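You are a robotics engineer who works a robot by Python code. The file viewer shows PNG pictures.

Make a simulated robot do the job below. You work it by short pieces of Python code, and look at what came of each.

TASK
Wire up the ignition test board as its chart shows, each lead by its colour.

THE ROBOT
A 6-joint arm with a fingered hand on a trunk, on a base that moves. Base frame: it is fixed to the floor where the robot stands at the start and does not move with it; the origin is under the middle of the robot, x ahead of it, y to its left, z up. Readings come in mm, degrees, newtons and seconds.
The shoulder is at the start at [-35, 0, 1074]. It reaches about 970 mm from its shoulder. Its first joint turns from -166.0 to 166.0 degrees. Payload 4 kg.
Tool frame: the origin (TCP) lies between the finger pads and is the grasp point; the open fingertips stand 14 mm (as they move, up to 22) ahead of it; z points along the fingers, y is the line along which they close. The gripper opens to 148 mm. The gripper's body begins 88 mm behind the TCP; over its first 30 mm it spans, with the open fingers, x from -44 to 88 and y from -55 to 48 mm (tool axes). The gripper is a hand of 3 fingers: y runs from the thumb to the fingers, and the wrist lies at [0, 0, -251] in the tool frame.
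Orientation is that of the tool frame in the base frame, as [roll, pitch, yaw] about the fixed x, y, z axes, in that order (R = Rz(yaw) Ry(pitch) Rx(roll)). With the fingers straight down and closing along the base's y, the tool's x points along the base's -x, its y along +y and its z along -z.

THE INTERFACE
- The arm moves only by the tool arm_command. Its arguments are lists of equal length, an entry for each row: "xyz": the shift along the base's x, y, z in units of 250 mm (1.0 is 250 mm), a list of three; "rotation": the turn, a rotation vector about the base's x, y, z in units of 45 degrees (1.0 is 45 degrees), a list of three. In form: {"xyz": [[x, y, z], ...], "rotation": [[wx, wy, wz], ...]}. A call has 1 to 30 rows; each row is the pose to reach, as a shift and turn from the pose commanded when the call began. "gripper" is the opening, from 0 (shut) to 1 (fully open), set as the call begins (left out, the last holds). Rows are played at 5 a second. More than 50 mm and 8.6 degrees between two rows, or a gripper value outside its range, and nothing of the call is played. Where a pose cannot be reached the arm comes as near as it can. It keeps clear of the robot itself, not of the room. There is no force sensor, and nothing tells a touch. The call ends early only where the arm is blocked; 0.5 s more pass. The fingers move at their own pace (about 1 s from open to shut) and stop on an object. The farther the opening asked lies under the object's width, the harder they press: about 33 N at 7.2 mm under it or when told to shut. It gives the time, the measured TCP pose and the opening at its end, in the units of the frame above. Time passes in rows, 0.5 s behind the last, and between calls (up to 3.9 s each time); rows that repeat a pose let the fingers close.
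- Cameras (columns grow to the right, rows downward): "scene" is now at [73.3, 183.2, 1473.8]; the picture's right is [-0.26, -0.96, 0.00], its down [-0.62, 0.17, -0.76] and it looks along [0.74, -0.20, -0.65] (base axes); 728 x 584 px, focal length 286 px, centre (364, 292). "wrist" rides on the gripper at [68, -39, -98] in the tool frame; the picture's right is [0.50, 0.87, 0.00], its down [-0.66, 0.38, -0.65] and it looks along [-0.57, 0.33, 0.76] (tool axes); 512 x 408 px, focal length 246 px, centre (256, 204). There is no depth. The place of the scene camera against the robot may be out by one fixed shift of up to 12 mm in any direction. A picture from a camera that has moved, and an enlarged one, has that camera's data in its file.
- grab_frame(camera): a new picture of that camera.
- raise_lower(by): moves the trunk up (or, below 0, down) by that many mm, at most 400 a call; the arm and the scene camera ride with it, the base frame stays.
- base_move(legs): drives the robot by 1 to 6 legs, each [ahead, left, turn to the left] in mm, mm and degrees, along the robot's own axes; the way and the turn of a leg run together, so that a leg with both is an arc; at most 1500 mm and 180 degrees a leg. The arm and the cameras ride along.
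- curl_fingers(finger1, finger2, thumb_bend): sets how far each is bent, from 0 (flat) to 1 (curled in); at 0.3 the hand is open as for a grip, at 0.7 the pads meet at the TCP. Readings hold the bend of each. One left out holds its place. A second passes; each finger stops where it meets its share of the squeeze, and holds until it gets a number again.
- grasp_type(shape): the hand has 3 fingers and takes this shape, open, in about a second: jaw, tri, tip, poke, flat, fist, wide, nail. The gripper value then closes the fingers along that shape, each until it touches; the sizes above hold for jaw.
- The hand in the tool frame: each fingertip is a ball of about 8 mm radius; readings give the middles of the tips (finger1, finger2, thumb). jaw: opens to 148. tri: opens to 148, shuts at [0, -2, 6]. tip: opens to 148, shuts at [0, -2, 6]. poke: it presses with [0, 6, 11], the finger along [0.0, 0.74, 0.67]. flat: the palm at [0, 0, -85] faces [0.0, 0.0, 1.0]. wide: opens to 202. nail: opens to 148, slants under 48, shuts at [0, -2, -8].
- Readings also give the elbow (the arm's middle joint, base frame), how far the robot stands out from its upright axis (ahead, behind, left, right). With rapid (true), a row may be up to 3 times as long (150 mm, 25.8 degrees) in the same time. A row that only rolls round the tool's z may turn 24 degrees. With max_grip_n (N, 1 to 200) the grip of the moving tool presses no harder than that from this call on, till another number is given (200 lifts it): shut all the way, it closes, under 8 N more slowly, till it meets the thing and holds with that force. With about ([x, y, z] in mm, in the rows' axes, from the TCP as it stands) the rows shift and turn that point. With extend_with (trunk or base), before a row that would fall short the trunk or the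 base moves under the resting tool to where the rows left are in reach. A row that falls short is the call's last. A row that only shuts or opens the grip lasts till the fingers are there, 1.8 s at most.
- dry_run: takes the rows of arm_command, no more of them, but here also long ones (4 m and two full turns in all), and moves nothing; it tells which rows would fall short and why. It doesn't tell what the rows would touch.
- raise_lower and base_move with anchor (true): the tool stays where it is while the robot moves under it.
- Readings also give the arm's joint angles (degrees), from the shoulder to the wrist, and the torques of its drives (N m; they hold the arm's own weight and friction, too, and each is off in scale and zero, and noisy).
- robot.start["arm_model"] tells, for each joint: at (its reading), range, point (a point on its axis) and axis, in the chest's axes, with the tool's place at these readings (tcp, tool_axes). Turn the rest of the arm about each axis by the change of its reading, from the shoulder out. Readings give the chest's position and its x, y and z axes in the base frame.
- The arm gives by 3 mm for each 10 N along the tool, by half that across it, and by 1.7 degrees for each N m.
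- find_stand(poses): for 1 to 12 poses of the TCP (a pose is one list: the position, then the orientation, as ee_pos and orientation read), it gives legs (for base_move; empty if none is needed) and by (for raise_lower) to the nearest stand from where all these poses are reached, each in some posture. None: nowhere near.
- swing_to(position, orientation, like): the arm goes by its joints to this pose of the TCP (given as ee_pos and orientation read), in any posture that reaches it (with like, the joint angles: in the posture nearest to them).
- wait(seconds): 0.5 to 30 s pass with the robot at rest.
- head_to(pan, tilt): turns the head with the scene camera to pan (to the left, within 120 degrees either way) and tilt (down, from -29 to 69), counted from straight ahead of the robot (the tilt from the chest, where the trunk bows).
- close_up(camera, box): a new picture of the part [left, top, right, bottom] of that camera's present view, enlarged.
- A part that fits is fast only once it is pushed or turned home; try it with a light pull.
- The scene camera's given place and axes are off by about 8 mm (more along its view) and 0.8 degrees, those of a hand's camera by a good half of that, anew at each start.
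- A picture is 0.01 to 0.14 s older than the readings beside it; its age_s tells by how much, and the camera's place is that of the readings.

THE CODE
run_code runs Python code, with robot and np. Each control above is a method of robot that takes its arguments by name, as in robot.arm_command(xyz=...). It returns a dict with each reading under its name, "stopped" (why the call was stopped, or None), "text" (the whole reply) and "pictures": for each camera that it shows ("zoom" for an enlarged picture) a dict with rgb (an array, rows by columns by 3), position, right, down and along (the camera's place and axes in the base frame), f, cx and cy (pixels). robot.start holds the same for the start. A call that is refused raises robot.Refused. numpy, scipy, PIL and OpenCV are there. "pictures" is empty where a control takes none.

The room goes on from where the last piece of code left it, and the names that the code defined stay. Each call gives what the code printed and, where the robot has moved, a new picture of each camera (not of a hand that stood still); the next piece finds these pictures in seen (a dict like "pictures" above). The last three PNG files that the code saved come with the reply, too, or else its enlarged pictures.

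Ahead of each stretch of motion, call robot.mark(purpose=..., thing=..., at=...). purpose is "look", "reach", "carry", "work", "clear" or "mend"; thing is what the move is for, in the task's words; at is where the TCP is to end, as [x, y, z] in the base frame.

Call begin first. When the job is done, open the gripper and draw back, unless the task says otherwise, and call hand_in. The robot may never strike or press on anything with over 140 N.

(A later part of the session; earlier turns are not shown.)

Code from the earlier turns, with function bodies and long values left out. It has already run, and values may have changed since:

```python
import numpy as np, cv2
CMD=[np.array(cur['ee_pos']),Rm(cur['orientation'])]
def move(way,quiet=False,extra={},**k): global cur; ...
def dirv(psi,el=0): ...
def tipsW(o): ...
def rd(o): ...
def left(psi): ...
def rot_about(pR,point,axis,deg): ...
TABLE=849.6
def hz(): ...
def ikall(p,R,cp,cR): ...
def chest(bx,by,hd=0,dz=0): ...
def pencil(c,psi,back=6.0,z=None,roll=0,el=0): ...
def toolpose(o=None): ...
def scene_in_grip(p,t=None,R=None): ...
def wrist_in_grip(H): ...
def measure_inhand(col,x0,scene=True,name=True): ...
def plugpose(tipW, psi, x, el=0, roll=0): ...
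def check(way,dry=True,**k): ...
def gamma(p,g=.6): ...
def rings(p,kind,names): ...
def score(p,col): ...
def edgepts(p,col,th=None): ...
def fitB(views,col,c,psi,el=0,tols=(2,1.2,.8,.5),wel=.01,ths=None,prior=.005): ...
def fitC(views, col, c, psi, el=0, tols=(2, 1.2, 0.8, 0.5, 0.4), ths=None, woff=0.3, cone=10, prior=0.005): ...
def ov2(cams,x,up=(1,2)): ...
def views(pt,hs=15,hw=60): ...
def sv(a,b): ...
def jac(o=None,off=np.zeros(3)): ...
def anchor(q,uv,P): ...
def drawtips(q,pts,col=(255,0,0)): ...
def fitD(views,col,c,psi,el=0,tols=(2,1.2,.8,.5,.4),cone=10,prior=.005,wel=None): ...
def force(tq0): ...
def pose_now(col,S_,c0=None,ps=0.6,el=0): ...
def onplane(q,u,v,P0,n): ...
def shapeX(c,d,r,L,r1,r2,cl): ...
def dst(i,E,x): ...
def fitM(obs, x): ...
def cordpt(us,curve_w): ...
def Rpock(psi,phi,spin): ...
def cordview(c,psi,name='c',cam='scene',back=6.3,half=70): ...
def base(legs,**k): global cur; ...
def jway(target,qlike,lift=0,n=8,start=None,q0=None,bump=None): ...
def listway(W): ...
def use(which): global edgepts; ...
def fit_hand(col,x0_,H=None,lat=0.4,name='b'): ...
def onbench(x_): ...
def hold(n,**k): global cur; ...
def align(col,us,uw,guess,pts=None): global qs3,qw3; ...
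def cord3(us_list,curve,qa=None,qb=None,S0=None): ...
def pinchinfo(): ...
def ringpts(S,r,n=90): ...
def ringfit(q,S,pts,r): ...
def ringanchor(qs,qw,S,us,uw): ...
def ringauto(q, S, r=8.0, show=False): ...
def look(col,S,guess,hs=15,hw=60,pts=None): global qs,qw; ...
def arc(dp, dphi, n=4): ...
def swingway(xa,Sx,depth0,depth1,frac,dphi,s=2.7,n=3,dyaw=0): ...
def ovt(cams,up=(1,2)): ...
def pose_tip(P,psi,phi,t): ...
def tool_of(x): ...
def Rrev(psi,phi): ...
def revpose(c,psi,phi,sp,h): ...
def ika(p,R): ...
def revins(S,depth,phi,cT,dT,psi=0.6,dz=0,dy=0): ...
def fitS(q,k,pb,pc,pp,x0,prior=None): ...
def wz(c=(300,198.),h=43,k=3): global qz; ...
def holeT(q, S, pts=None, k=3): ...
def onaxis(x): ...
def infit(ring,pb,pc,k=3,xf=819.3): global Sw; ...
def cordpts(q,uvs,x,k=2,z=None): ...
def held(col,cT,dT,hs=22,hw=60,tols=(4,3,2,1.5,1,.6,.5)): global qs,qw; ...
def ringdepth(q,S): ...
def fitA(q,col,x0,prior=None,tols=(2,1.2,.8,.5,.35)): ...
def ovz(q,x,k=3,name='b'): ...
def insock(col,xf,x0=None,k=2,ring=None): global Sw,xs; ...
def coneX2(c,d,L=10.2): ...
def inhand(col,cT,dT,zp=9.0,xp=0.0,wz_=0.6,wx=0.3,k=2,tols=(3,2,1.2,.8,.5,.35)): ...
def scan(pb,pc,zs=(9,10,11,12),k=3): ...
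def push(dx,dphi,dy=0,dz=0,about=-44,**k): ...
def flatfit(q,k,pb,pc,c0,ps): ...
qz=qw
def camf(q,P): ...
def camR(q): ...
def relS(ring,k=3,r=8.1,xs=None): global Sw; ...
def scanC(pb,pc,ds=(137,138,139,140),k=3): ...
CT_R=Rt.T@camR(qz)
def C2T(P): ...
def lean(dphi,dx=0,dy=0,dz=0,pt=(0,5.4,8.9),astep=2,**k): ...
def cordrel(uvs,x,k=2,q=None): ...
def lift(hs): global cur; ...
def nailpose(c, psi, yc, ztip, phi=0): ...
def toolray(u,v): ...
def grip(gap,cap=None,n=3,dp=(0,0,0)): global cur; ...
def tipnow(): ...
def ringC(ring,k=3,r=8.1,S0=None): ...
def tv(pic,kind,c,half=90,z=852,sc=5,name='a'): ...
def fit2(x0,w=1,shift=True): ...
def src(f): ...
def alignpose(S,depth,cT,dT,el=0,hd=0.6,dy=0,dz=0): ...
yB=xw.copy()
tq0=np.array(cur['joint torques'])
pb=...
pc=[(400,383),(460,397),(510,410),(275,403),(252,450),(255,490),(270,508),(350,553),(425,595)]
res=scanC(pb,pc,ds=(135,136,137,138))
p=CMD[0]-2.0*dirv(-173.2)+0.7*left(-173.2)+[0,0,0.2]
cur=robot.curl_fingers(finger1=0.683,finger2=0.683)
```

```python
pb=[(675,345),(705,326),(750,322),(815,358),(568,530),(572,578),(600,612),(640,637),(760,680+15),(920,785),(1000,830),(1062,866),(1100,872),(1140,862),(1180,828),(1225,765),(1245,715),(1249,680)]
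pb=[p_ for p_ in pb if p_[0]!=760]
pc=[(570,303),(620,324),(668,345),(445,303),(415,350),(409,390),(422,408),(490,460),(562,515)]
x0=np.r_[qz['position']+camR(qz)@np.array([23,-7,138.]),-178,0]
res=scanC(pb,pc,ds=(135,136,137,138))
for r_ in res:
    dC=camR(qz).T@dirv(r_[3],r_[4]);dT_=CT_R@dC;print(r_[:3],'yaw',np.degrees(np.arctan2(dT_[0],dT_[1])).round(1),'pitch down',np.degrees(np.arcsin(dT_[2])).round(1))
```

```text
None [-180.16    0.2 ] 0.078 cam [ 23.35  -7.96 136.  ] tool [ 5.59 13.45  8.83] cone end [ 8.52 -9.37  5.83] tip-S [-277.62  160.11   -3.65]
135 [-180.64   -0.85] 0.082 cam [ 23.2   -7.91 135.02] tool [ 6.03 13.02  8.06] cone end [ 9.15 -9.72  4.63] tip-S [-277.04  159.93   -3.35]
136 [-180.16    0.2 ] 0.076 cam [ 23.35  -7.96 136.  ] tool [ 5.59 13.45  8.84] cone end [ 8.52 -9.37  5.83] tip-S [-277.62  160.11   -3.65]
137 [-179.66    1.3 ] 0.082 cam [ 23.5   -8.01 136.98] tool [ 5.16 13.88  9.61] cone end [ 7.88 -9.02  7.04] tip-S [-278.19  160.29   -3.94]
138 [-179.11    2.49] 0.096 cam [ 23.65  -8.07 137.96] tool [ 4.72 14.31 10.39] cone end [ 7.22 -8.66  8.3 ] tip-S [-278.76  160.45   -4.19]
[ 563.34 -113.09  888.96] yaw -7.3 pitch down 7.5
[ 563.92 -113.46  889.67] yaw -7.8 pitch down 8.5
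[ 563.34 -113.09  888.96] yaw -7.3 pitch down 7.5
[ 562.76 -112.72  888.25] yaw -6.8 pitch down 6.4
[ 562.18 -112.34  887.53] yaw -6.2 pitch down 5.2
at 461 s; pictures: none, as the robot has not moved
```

```python
robot.mark(purpose='mend',thing='centre the second yellow plug in the fingers',at=[float(a) for a in CMD[0]+[0,0,-27]])
o=move([(CMD[0]+[0,0,-27],CMD[1])],step=9)
cur=robot.curl_fingers(finger1=0.672,finger2=0.703);rd(cur);print('F',force(tq0),cur['ee_pos'])
wz((288,190),54,3)
```

```text
t 461.8 pos [577.1, -108.4, 869.9] err [-0.61 -1.76  0.97] aerr [0.09 0.11 0.  ] 
 q [8.4, 20.4, 0.0, 115.0, -0.6, 42.6, 165.4] tips [[15.2, 10.7, 6.3], [-7.2, 8.6, 4.4], [-0.3, -109.5, -10.4]] [0.64, 0.69, 0.13] base [200.5, -43.6, 0.4] chest [136.6, -41.3, 1078.7]
463.0 [0.64, 0.67, 0.14] [[13.0, 13.8, 7.3], [-7.9, 12.0, 5.5], [-0.3, -109.5, -10.4]]
F [-0.6  0.  -0.6] [577.1, -108.5, 870.0]
at 463 s; pictures: scene, wrist, b.png
```

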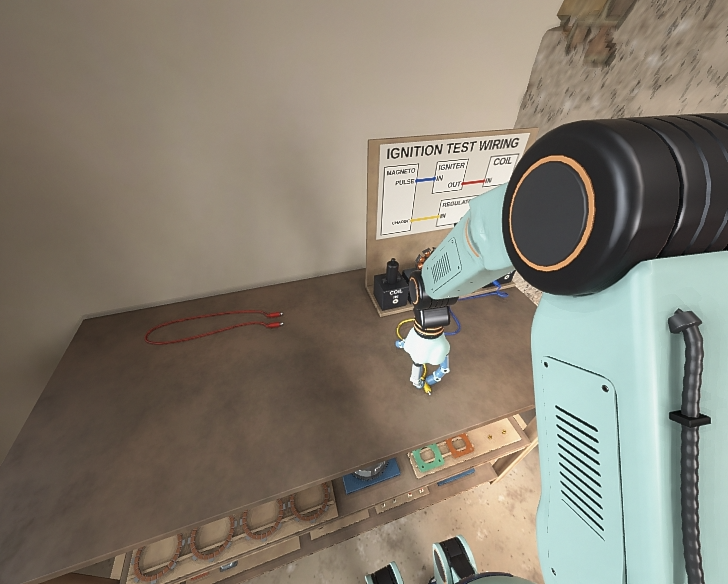

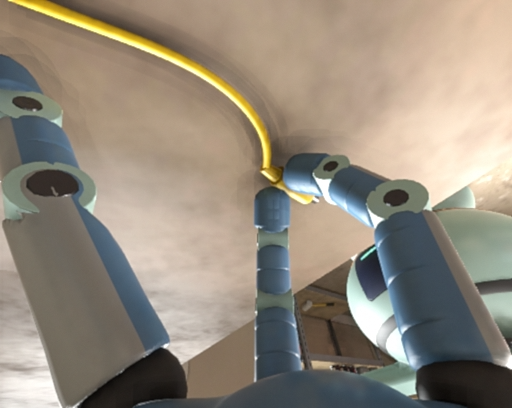

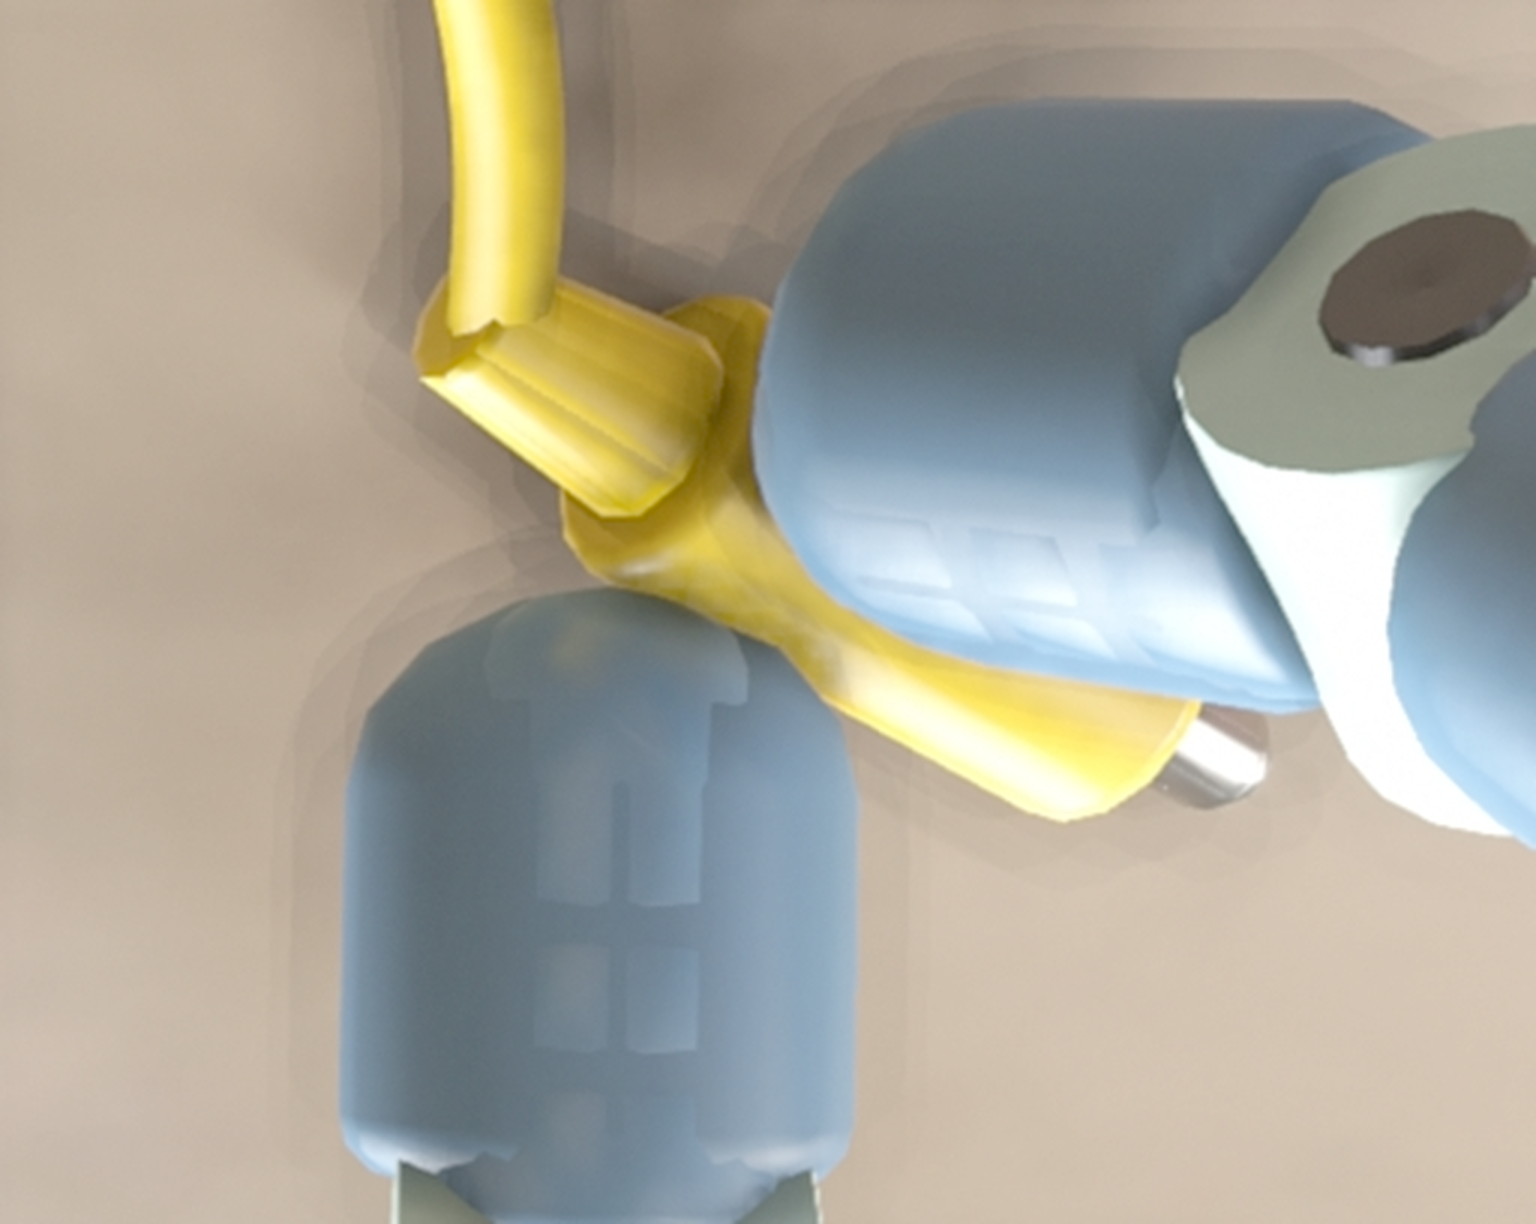

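```python
cur=robot.curl_fingers(finger1=0.634,finger2=0.634);rd(cur);print('F',force(tq0),cur['ee_pos'])
wz((292,186),54,3)
```

```text
464.4 [0.63, 0.64, 0.14] [[18.6, 10.3, 6.1], [-17.3, 10.5, 6.1], [-0.3, -109.5, -10.4]]
F [-0.3 -0.   0.7] [577.1, -108.5, 869.9]
at 464 s; pictures: scene, wrist, b.png
```

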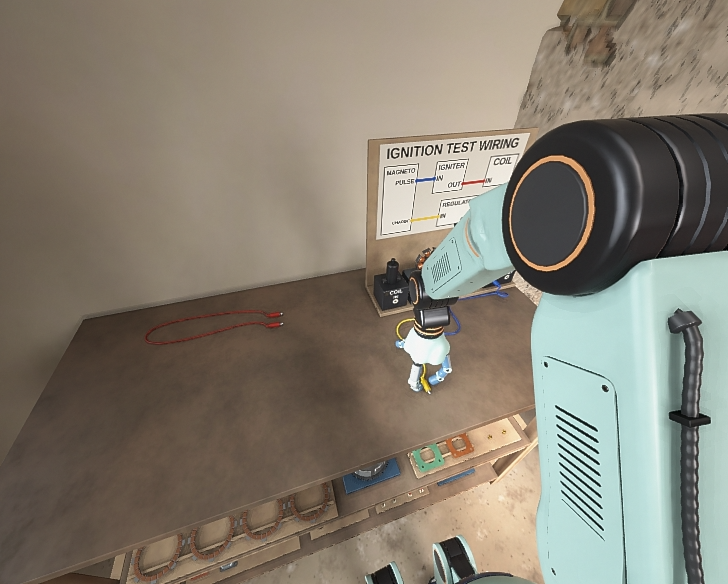

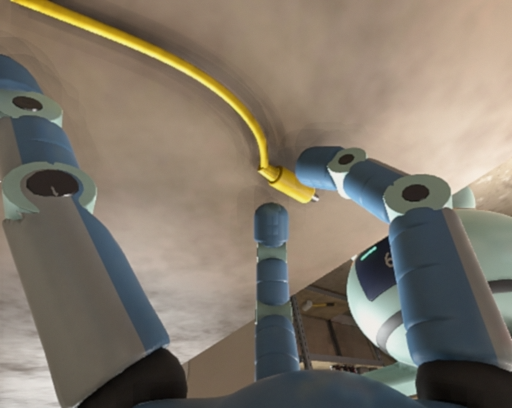

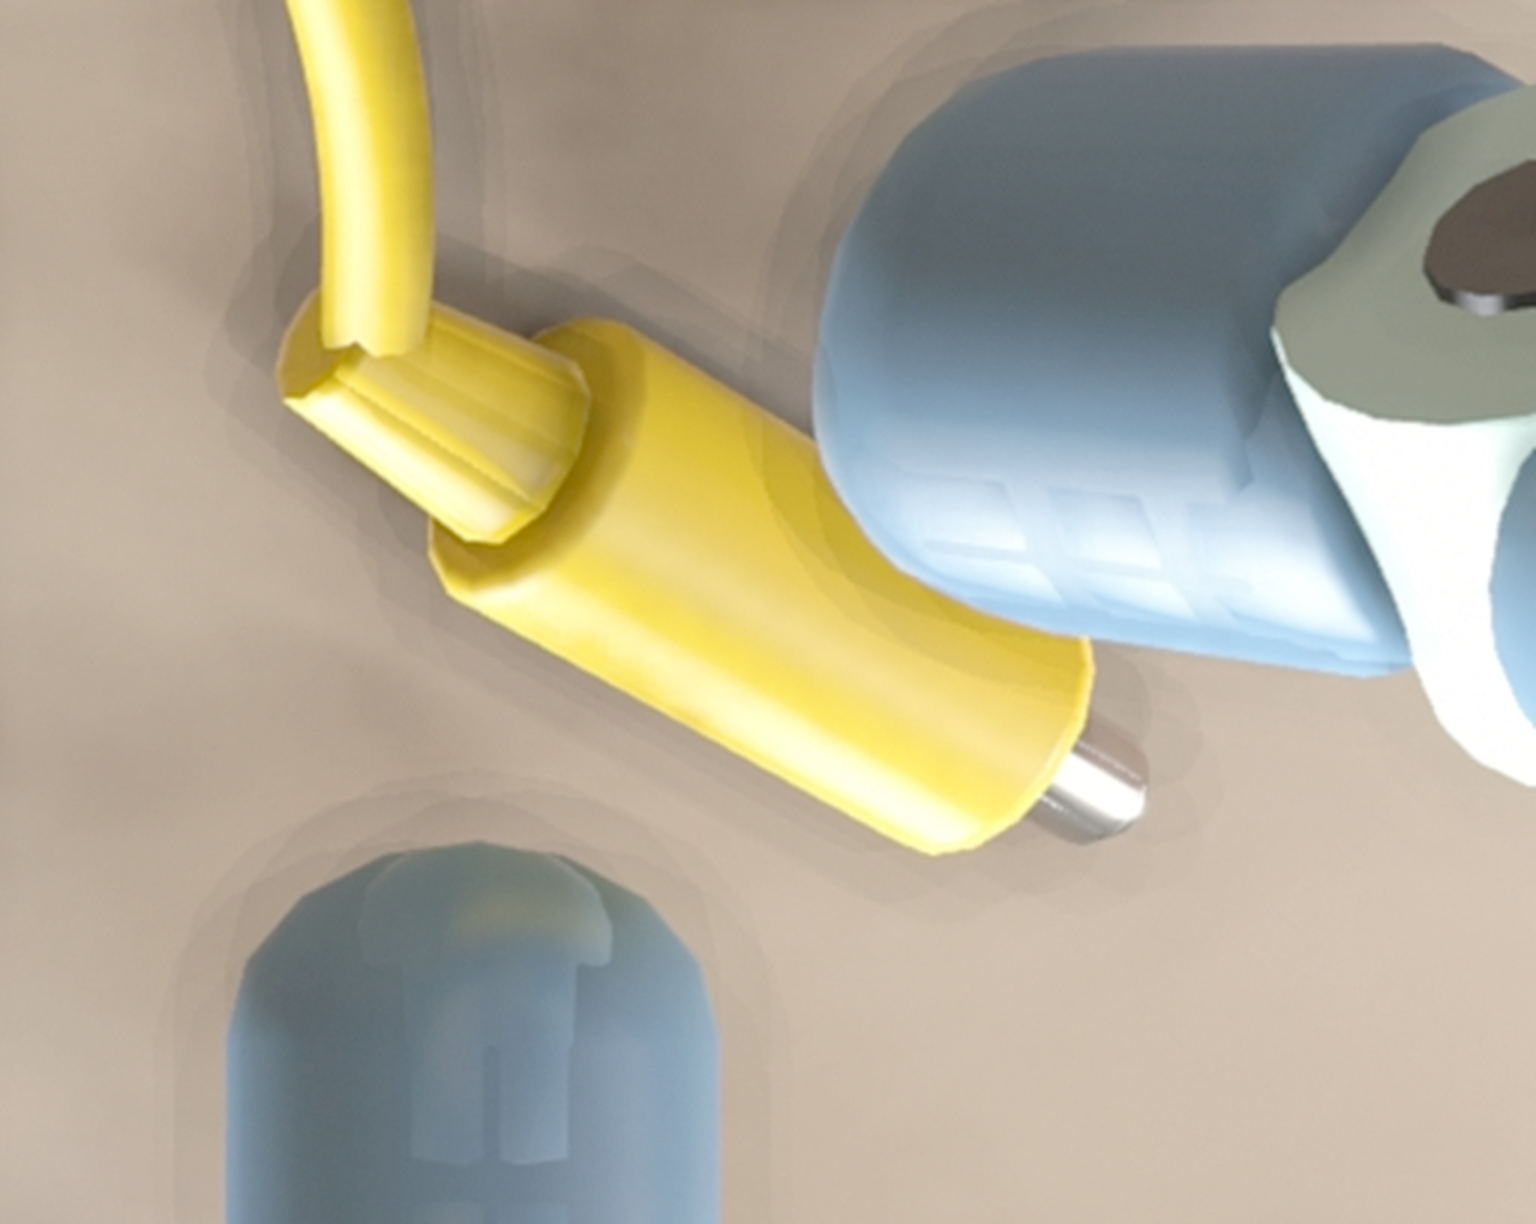

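```python
pb=[(533,340),(575,320),(620,324),(700,371),(808,438),(429,520),(430,555),(447,592),(550,652),(700,733),(850,815),(915,849),(945,855),(985,843),(1025,815),(1080,738),(1093,670),(1088,640)]
pc=[(437,301),(480,318),(525,337),(315,293),(285,333),(276,375),(288,406),(350,456),(425,512)]
x0=np.r_[qz['position']+camR(qz)@np.array([22,-9,142.]),-180,0]
res=scanC(pb,pc,ds=(140,141,142,143,144))
for r_ in res:
    dC=camR(qz).T@dirv(r_[3],r_[4]);dT_=CT_R@dC;print(r_[:3],'yaw',np.degrees(np.arctan2(dT_[0],dT_[1])).round(1),'pitch down',np.degrees(np.arcsin(dT_[2])).round(1))
print(CMD)
```

```text
None [-181.38   -2.18] 0.068 cam [ 20.24 -10.73 138.45] tool [ 4.44 10.5  12.48] cone end [  7.78 -12.11   8.49] tip-S [-275.08  161.63  -34.8 ]
140 [-180.61   -0.55] 0.081 cam [ 20.45 -10.85 139.96] tool [ 3.77 11.12 13.71] cone end [  6.81 -11.64  10.37] tip-S [-275.96  161.91  -35.3 ]
141 [-180.12    0.53] 0.1 cam [ 20.58 -10.93 140.94] tool [ 3.34 11.52 14.5 ] cone end [  6.18 -11.32  11.59] tip-S [-276.52  162.08  -35.61]
142 [-179.58    1.69] 0.124 cam [ 20.71 -11.   141.91] tool [ 2.91 11.92 15.29] cone end [  5.53 -11.    12.85] tip-S [-277.06  162.24  -35.89]
143 [-179.01    2.93] 0.151 cam [ 20.84 -11.08 142.88] tool [ 2.48 12.32 16.08] cone end [  4.87 -10.67  14.13] tip-S [-277.59  162.4   -36.13]
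144 [-178.41    4.22] 0.18 cam [ 20.96 -11.16 143.85] tool [ 2.05 12.72 16.87] cone end [  4.2  -10.34  15.44] tip-S [-278.1   162.53  -36.36]
[ 565.85 -112.05  858.73] yaw -8.4 pitch down 9.9
[ 564.99 -111.47  857.6 ] yaw -7.6 pitch down 8.3
[ 564.44 -111.1   856.87] yaw -7.1 pitch down 7.2
[ 563.88 -110.73  856.15] yaw -6.5 pitch down 6.0
[ 563.33 -110.36  855.42] yaw -5.9 pitch down 4.8
[ 562.79 -109.99  854.69] yaw -5.3 pitch down 3.5
[array([ 577.71, -106.64,  868.93]), array([[ 0.12, -0.98, -0.13],
       [-0.99, -0.12, -0.02],
       [-0.  ,  0.13, -0.99]])]
at 464 s; pictures: none, as the robot has not moved
```

```python
P=CMD[0]+CMD[1]@np.array([0,7.7,6.])
p,R=rot_about((CMD[0],CMD[1]),P,[0,0,1],-3.5)
p=p+3.0*left(-173.2)-0.3*dirv(-173.2);p[2]=864.7
robot.mark(purpose='reach',thing='yellow lead, second plug',at=[float(a) for a in p])
o=move([(p+[0,0,1.5],R),(p,R)],step=3,astep=3);print('F',force(tq0))
wz((288,190),54,3)
```

```text
t 465.3 pos [577.0, -110.9, 865.2] err [-1.41 -0.8   0.5 ] aerr [0.29 0.22 0.1 ] 
 q [9.1, 21.1, 0.0, 114.7, 0.1, 42.2, 167.7] tips [[18.6, 10.3, 6.1], [-17.3, 10.5, 6.1], [-0.3, -109.5, -10.4]] [0.63, 0.63, 0.14] base [200.5, -43.6, 0.4] chest [136.6, -41.3, 1078.7]
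F [-0.  -0.4  0.1]
at 465 s; pictures: scene, wrist, b.png
```

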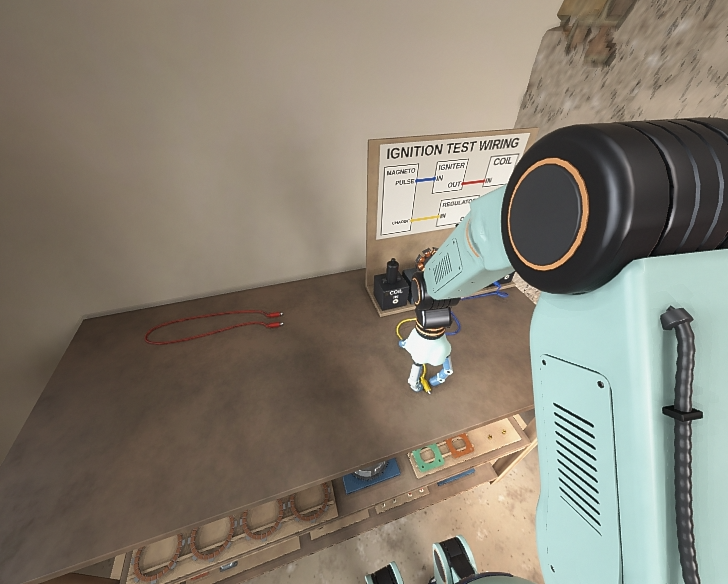

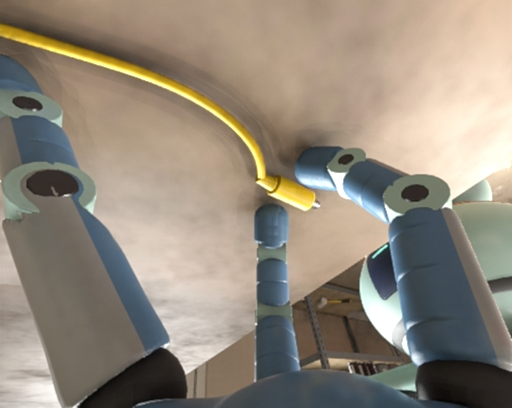

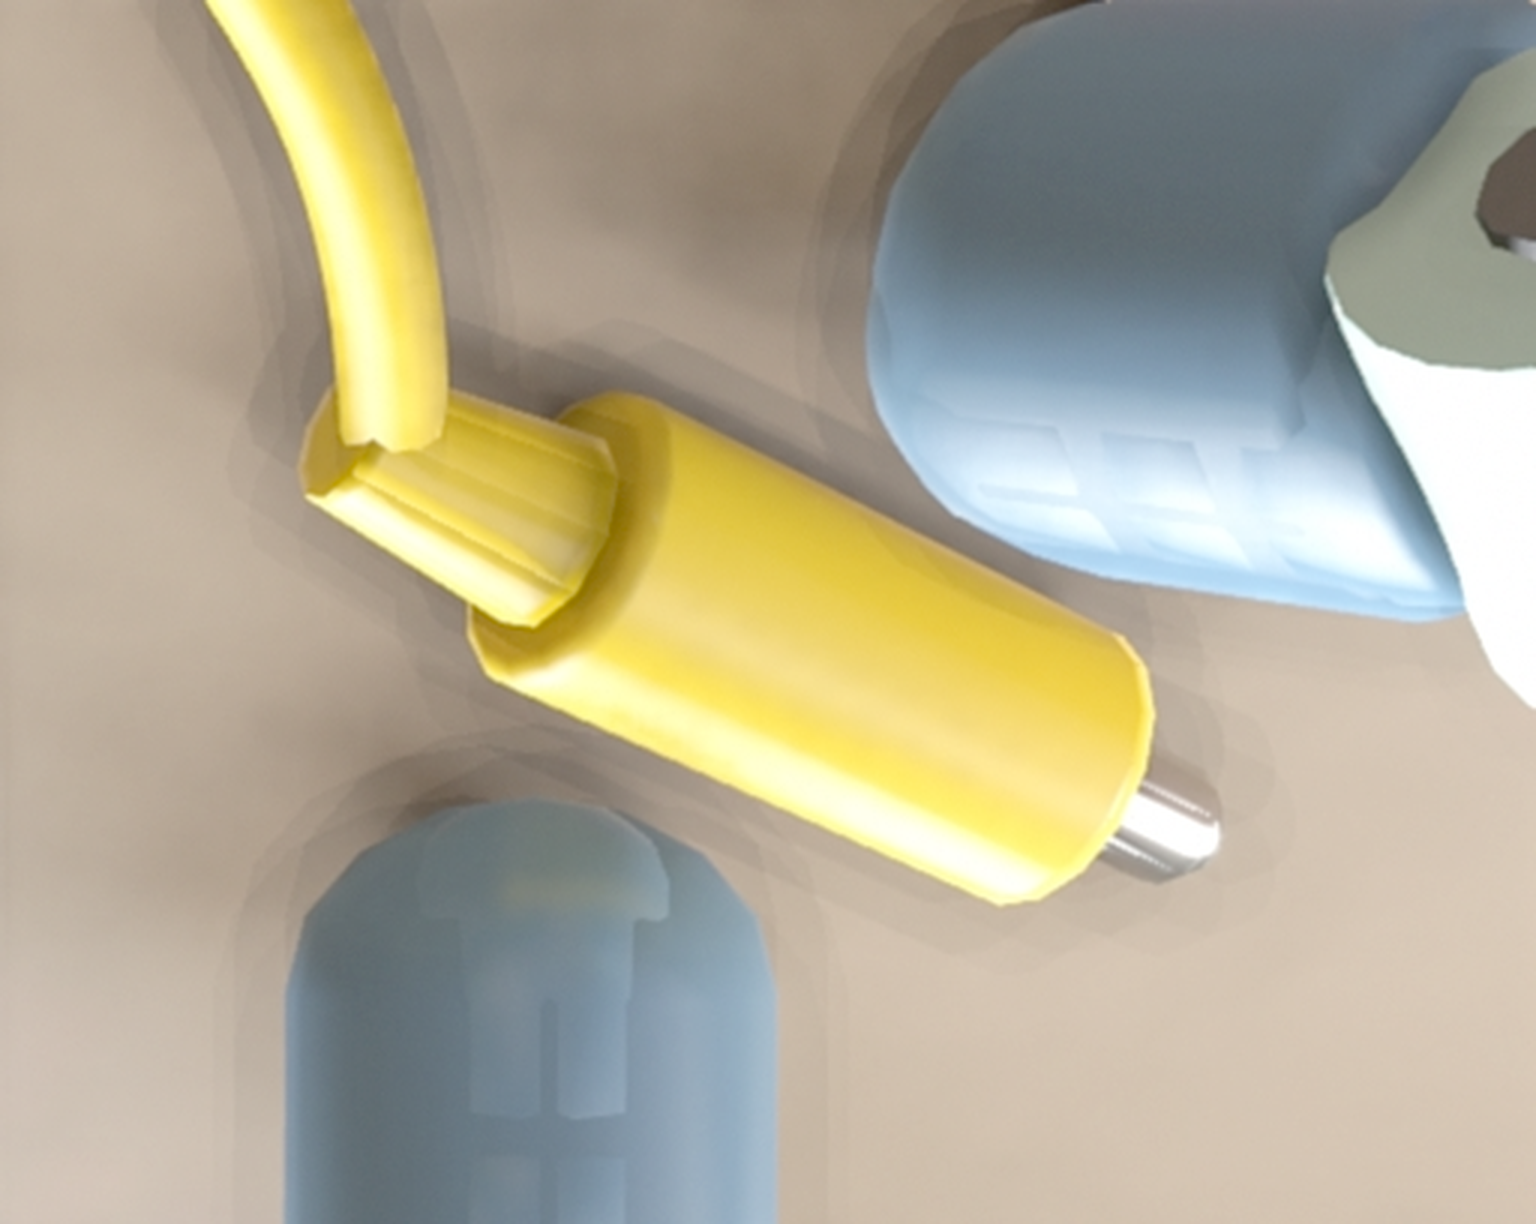

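```python
pb=[(560,415),(600,394),(645,396),(750,450),(880,514),(1000,574),(1120,636),(1145,668),(1154,715),(1140,783),(1095,860),(1045,897),(1003,906),(900,862),(750,794),(600,727),(495,681),(470,640),(469,608)]
pc=[(452,389),(500,402),(550,419),(332,392),(308,430),(299,468),(308,497),(380,545),(460,597)]
x0=np.r_[qz['position']+camR(qz)@np.array([19,-7,138.]),-180,0]
res=scanC(pb,pc,ds=(136,137,138,139))
def rep(res):
  for r_ in res:
    dC=camR(qz).T@dirv(r_[3],r_[4]);dT_=CT_R@dC;print(r_[:3],'yaw',np.degrees(np.arctan2(dT_[0],dT_[1])).round(1),'pitch down',np.degrees(np.arcsin(dT_[2])).round(1))
rep(res)
```

```text
None [-181.14   -1.36] 0.085 cam [ 19.83  -6.06 137.76] tool [ 1.57 11.73  8.92] cone end [  3.41 -11.1    5.22] tip-S [-276.03  162.4   -35.15]
136 [-182.19   -3.17] 0.098 cam [ 19.59  -5.97 136.04] tool [ 2.36 11.    7.55] cone end [  4.62 -11.67   3.14] tip-S [-275.03  162.06  -34.6 ]
137 [-181.6    -2.14] 0.087 cam [ 19.73  -6.02 137.02] tool [ 1.91 11.41  8.33] cone end [  3.93 -11.35   4.32] tip-S [-275.6   162.25  -34.91]
138 [-180.99   -1.11] 0.084 cam [ 19.86  -6.07 137.99] tool [ 1.46 11.82  9.1 ] cone end [  3.24 -11.03   5.5 ] tip-S [-276.16  162.44  -35.22]
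139 [-180.34   -0.02] 0.091 cam [ 19.99  -6.12 138.97] tool [ 1.01 12.24  9.88] cone end [  2.53 -10.7    6.71] tip-S [-276.71  162.61  -35.51]
[ 564.92 -111.18  858.06] yaw -4.6 pitch down 9.2
[ 565.87 -111.93  859.31] yaw -5.7 pitch down 11.0
[ 565.33 -111.5   858.6 ] yaw -5.1 pitch down 10.0
[ 564.79 -111.08  857.9 ] yaw -4.5 pitch down 8.9
[ 564.25 -110.66  857.19] yaw -3.8 pitch down 7.8
at 465 s; pictures: none, as the robot has not moved
```

```python
cur=robot.curl_fingers(finger1=0.682,finger2=0.682);rd(cur);print('F',force(tq0),cur['ee_pos'])
robot.mark(purpose='carry',thing='yellow lead, second plug to REGULATOR IN',at=[777.,-347.,900.])
lift((1.5,3,5,8,13))
wz((288,190),54,3)
```

```text
466.5 [0.68, 0.68, 0.14] [[10.9, 4.9, 6.1], [-10.8, 6.2, 6.8], [-0.3, -109.5, -10.4]]
F [-0.2 -0.6 -0.5] [577.0, -110.9, 865.7]
467.8 [0.66, 0.69, 0.14] [[13.0, 7.3, 5.8], [-9.1, 4.9, 5.2], [-0.3, -109.5, -10.4]]
[577.9, -110.2, 879.3] F [-0.1 -0.1  0.6]
[[ 570.67 -123.63   24.86]
 [ 571.82 -101.42   25.25]
 [ 687.59 -103.36   25.34]]
at 468 s; pictures: scene, wrist, b.png
```

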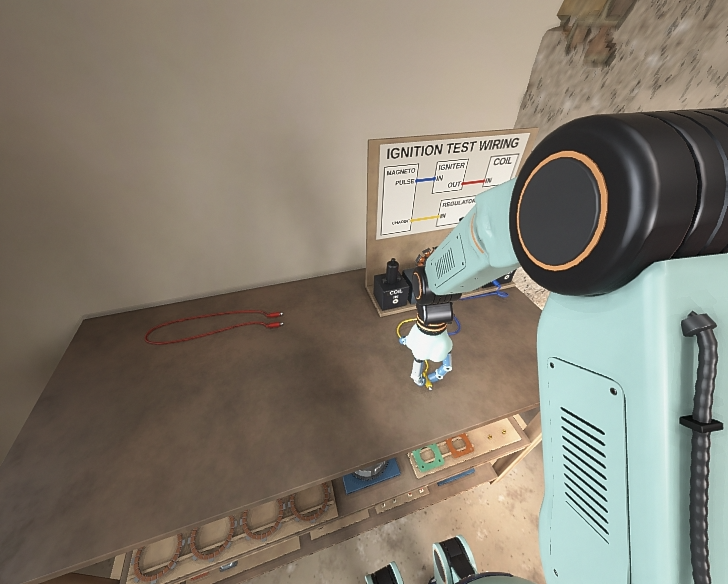

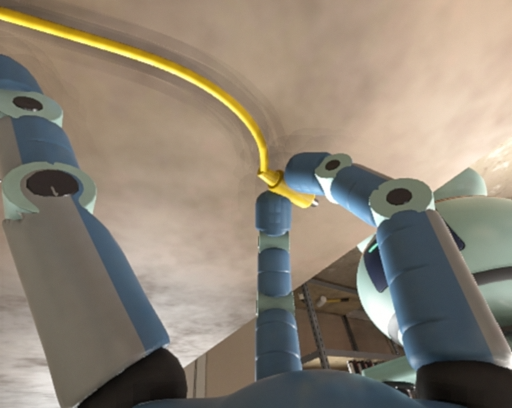

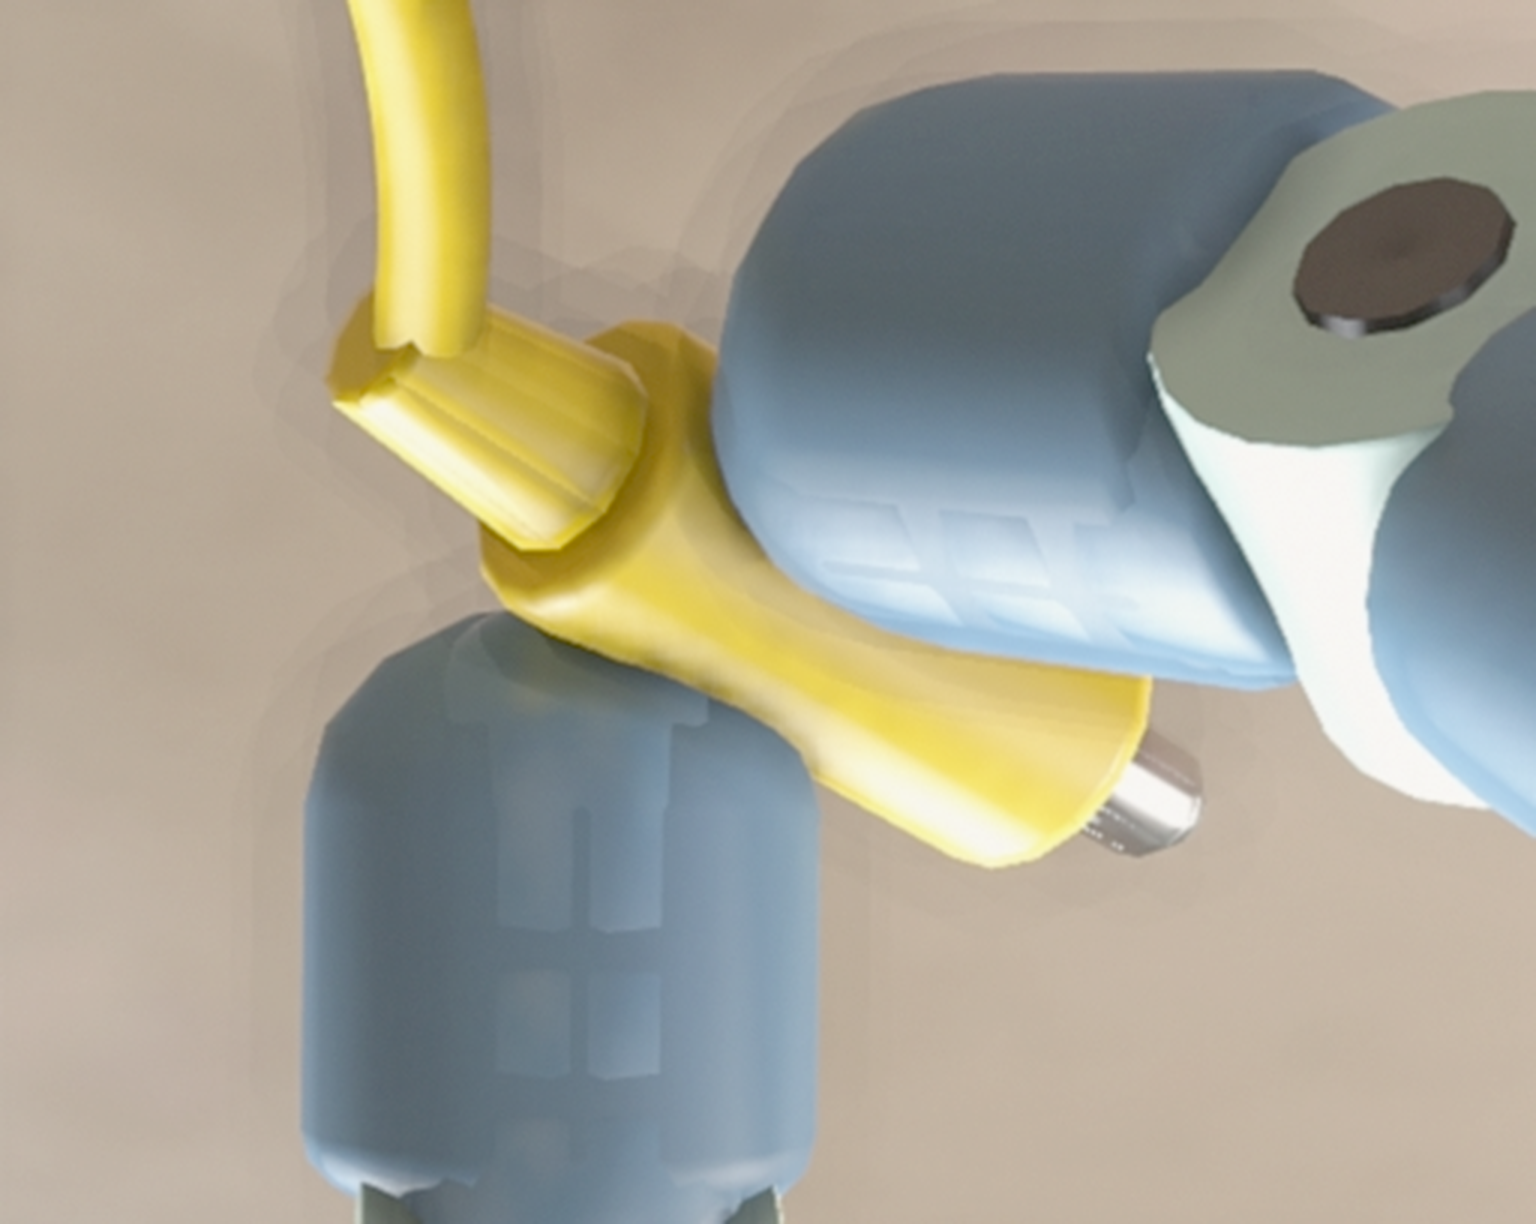

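```python
pb=[(590,339),(625,322),(668,324),(712,348),(480,525),(482,570),(505,605),(540,627),(820,783),(900,829),(960,860),(995,868),(1040,855),(1085,818),(1128,755),(1147,715),(1151,682)]
pc=[(495,304),(540,324),(580,341),(368,295),(338,335),(327,378),(337,407),(400,457),(472,514)]
x0=np.r_[qz['position']+camR(qz)@np.array([20,-7,138.]),-180,0]
res=scanC(pb,pc,ds=(136,137,138,139));rep(res)
```

```text
None [-186.21   -2.78] 0.073 cam [ 19.71  -8.01 135.79] tool [ 3.9  10.22  8.7 ] cone end [  7.79 -12.26   4.48] tip-S [-274.6   161.14  -21.73]
136 [-186.12   -2.58] 0.072 cam [ 19.74  -8.03 135.99] tool [ 3.8  10.31  8.86] cone end [  7.66 -12.19   4.72] tip-S [-274.71  161.2   -21.8 ]
137 [-185.69   -1.61] 0.081 cam [ 19.86  -8.08 136.97] tool [ 3.35 10.71  9.63] cone end [  7.04 -11.88   5.88] tip-S [-275.28  161.45  -22.13]
138 [-185.22   -0.59] 0.099 cam [ 19.99  -8.13 137.94] tool [ 2.9  11.12 10.41] cone end [  6.41 -11.57   7.06] tip-S [-275.84  161.69  -22.45]
139 [-184.72    0.48] 0.121 cam [ 20.12  -8.18 138.92] tool [ 2.45 11.53 11.18] cone end [  5.76 -11.24   8.26] tip-S [-276.4   161.92  -22.75]
[ 566.2  -114.39  872.04] yaw -9.8 pitch down 10.5
[ 566.09 -114.31  871.89] yaw -9.7 pitch down 10.3
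[ 565.56 -113.89  871.18] yaw -9.3 pitch down 9.3
[ 565.02 -113.47  870.47] yaw -8.8 pitch down 8.3
[ 564.48 -113.04  869.76] yaw -8.3 pitch down 7.2
at 468 s; pictures: none, as the robot has not moved
```

```python
cur=robot.curl_fingers(thumb_bend=0.56);rd(cur);print(tipsW(cur)-[0,0,TABLE])
lift((4,9,15,20))
wz((288,190),54,3)
```

```text
469.1 [0.68, 0.71, 0.56] [[11.1, 5.7, 5.4], [-6.4, 4.8, 4.0], [0.5, -51.2, 11.6]]
[[ 572.29 -121.63   24.87]
 [ 572.33 -104.11   26.22]
 [ 627.09 -107.69   11.06]]
470.3 [0.68, 0.68, 0.56] [[10.7, 5.7, 6.7], [-10.3, 6.2, 5.2], [0.6, -34.0, 6.2]]
[577.8, -110.8, 899.3] F [-0.1 -0.2  1.1]
[[ 571.9  -121.84   43.77]
 [ 570.36 -100.9    45.43]
 [ 610.64 -109.39   39.  ]]
at 470 s; pictures: scene, wrist, b.png
```

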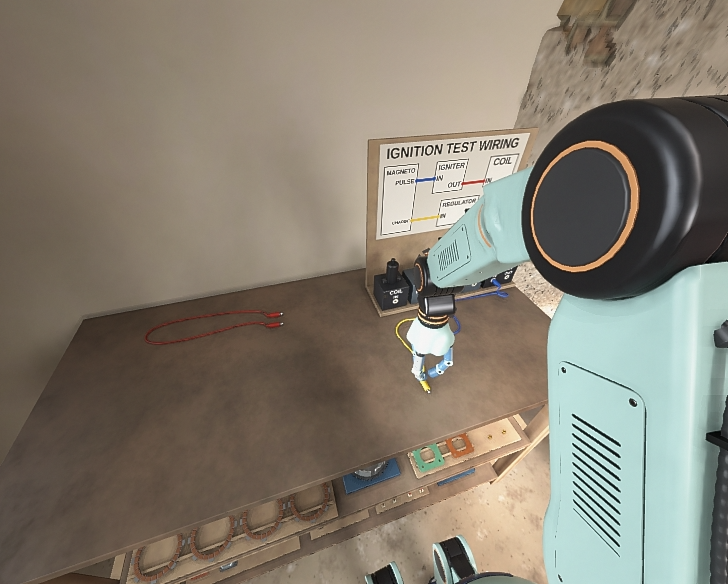

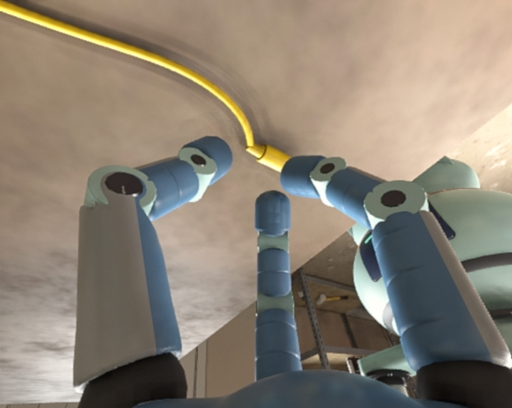

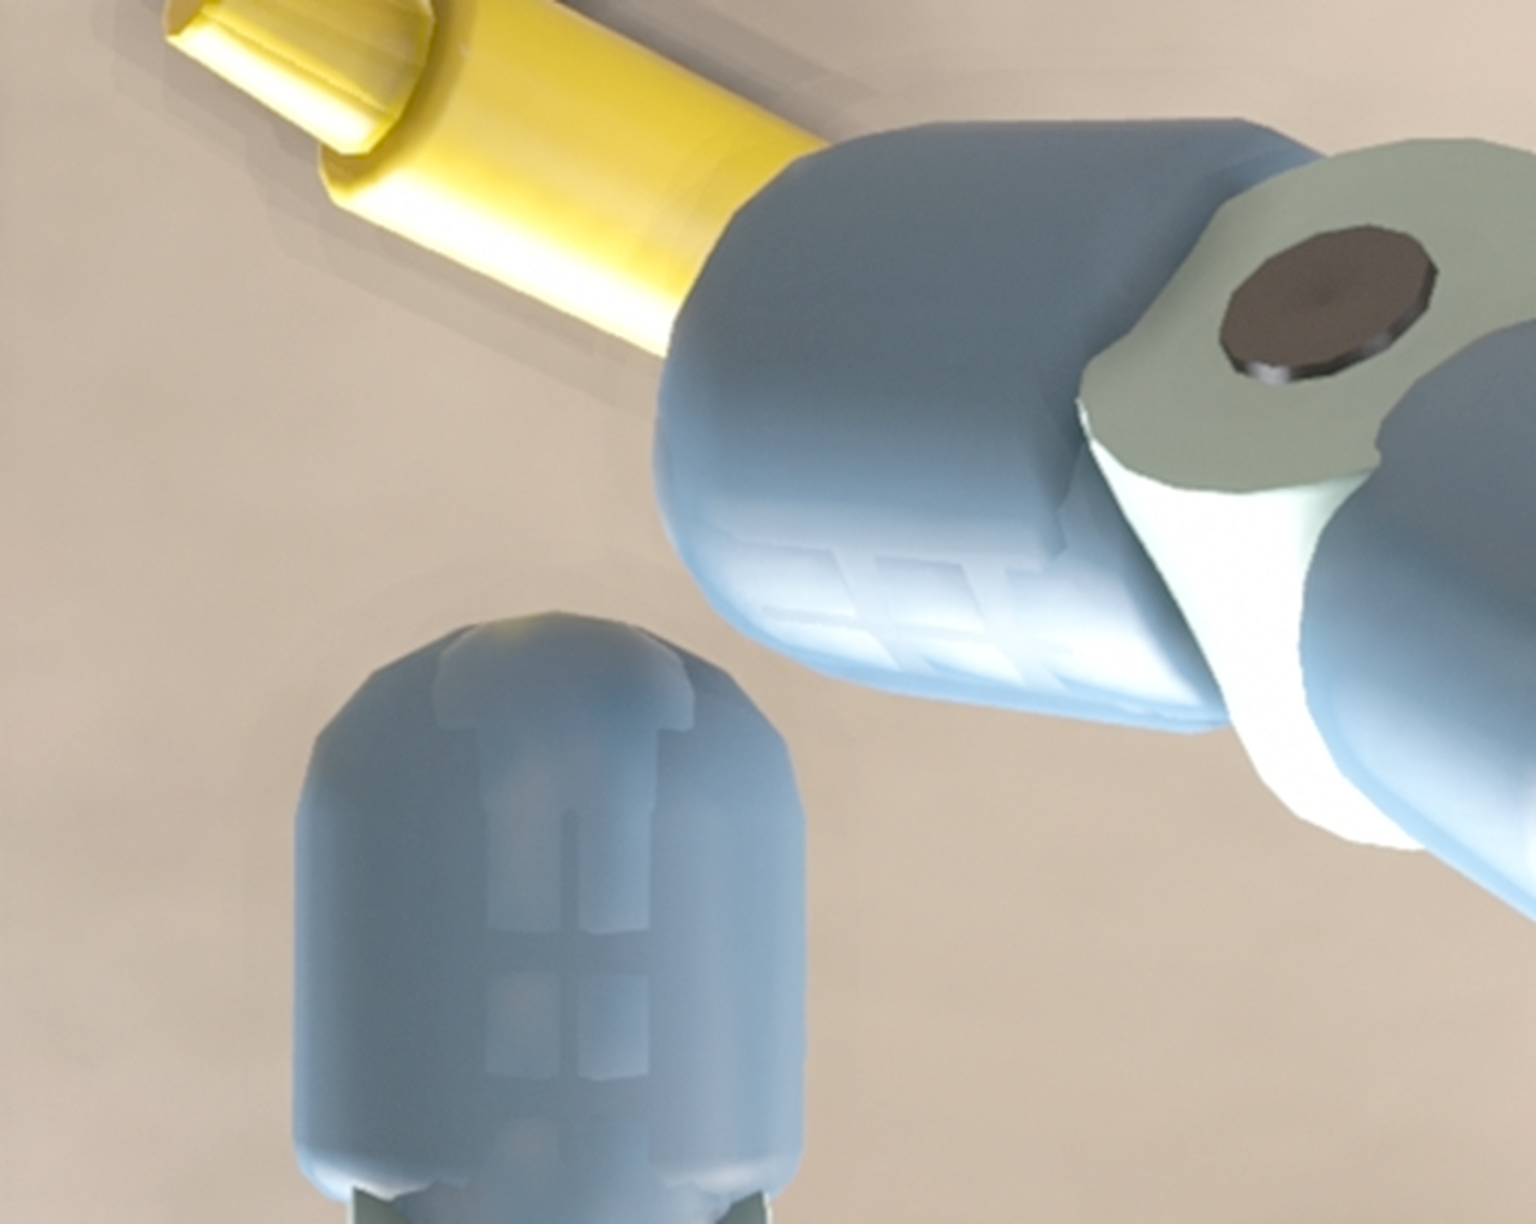

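```python
robot.mark(purpose='mend',thing='yellow lead, second plug: grip anew',at=[576.,-110.,865.])
cur=robot.curl_fingers(finger1=0.638,finger2=0.638,thumb_bend=0.622);rd(cur)
qs,qw=views(np.array([564,-111,856.]),22,60);sv(qs,qw)
```

```text
471.1 [0.64, 0.63, 0.62] [[17.8, 10.4, 5.8], [-17.6, 9.9, 6.9], [0.3, -23.1, 6.1]]
at 471 s; pictures: scene, wrist, a.png, b.png
```

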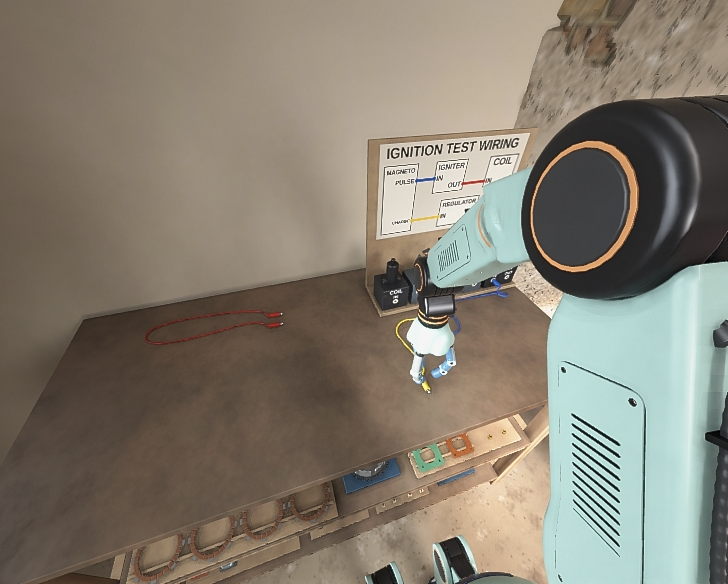

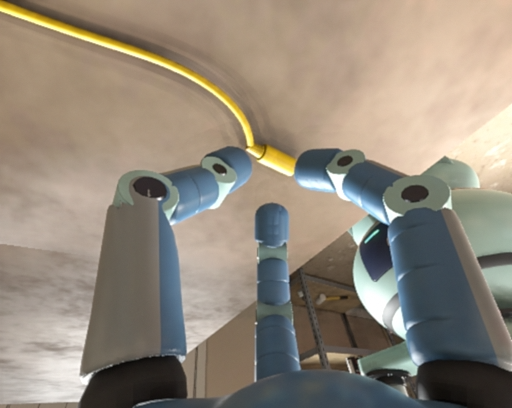

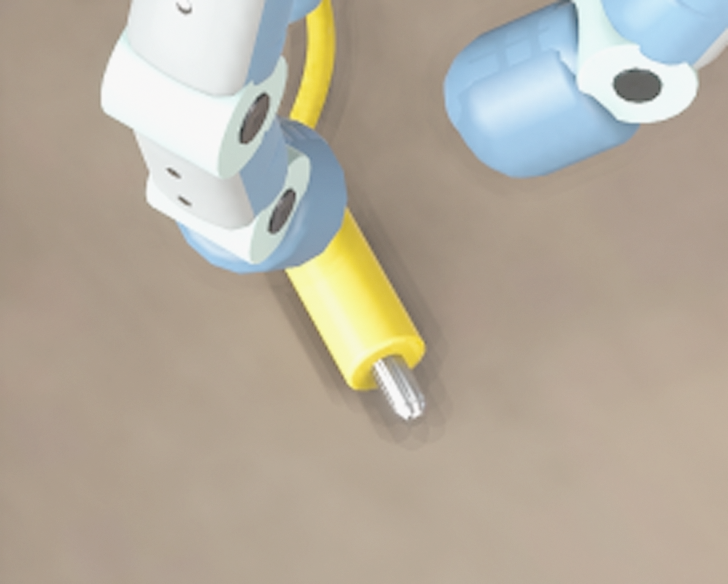

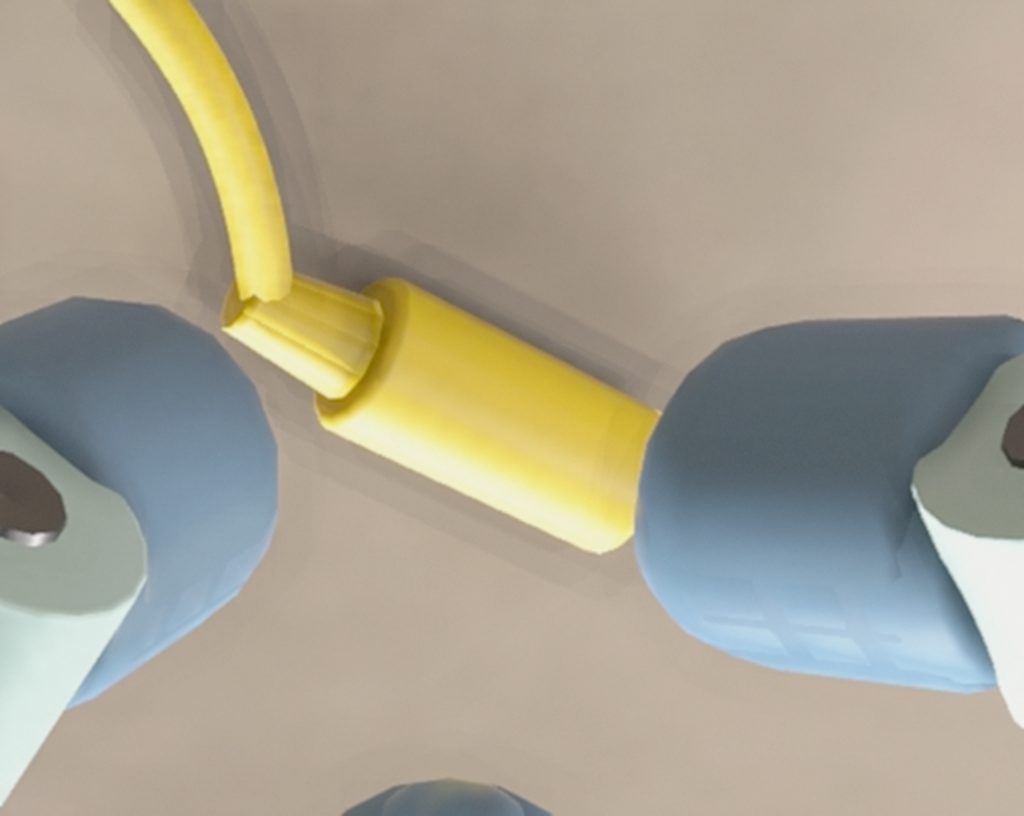

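```python
pb=[(362,293),(385,279),(405,281),(500,330),(600,381),(655,409),(316,397),(316,415),(326,429),(420,472),(520,518),(590,551),(612,551),(632,537)]
pc=[(297,272),(355,291),(232,286),(222,315),(226,331),(270,362),(312,391)]
xw=flatfit(qw,2,pb,pc,np.array([564,-111,856.]),-178)
qz=qw;print(C2T(xw[:3]))
x0=xw.copy();res=scanC(pb,pc,ds=(162,163,164,165,166),k=2);rep(res)
print(CMD)
```

```text
[ 564.6  -109.53  856.1  -178.11   -0.15] 0.2
plug in tool [-1.82  7.05 44.38] [-0.03  0.99  0.14] tip above bench 6.441036217101555
[-1.    6.63 43.77]
None [-179.57   -3.19] 0.099 cam [ 14.11 -28.16 159.46] tool [ 0.87  5.32 39.75] cone end [  2.08 -17.42  35.31] tip-S [-274.37  161.66  -34.03]
162 [-178.02    0.02] 0.119 cam [ 14.28 -28.63 161.96] tool [-0.14  6.11 41.95] cone end [  0.44 -16.87  38.79] tip-S [-275.53  162.02  -34.86]
163 [-177.19    1.7 ] 0.136 cam [ 14.36 -28.81 162.95] tool [-0.54  6.42 42.82] cone end [ -0.28 -16.64  40.33] tip-S [-275.96  162.07  -35.02]
164 [-176.4     3.32] 0.156 cam [ 14.42 -29.   163.93] tool [-0.93  6.72 43.69] cone end [ -1.   -16.4   41.86] tip-S [-276.36  162.14  -35.21]
165 [-175.57    5.01] 0.179 cam [ 14.48 -29.19 164.9 ] tool [-1.33  7.02 44.55] cone end [ -1.73 -16.15  43.4 ] tip-S [-276.72  162.2   -35.37]
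166 [-174.56    7.07] 0.205 cam [ 14.52 -29.38 165.88] tool [-1.74  7.3  45.41] cone end [ -2.53 -15.88  45.11] tip-S [-277.03  162.21  -35.39]
[ 566.55 -111.31  859.89] yaw -3.0 pitch down 11.0
[ 565.41 -110.36  857.83] yaw -1.5 pitch down 7.8
[ 564.96 -109.98  857.01] yaw -0.6 pitch down 6.2
[ 564.52 -109.61  856.19] yaw 0.2 pitch down 4.5
[ 564.08 -109.23  855.38] yaw 1.0 pitch down 2.8
[ 563.66 -108.85  854.56] yaw 2.0 pitch down 0.8
[array([ 578.41, -110.1 ,  897.7 ]), array([[ 0.06, -0.99, -0.13],
       [-1.  , -0.06, -0.01],
       [-0.  ,  0.13, -0.99]])]
at 471 s; pictures: none, as the robot has not moved
```

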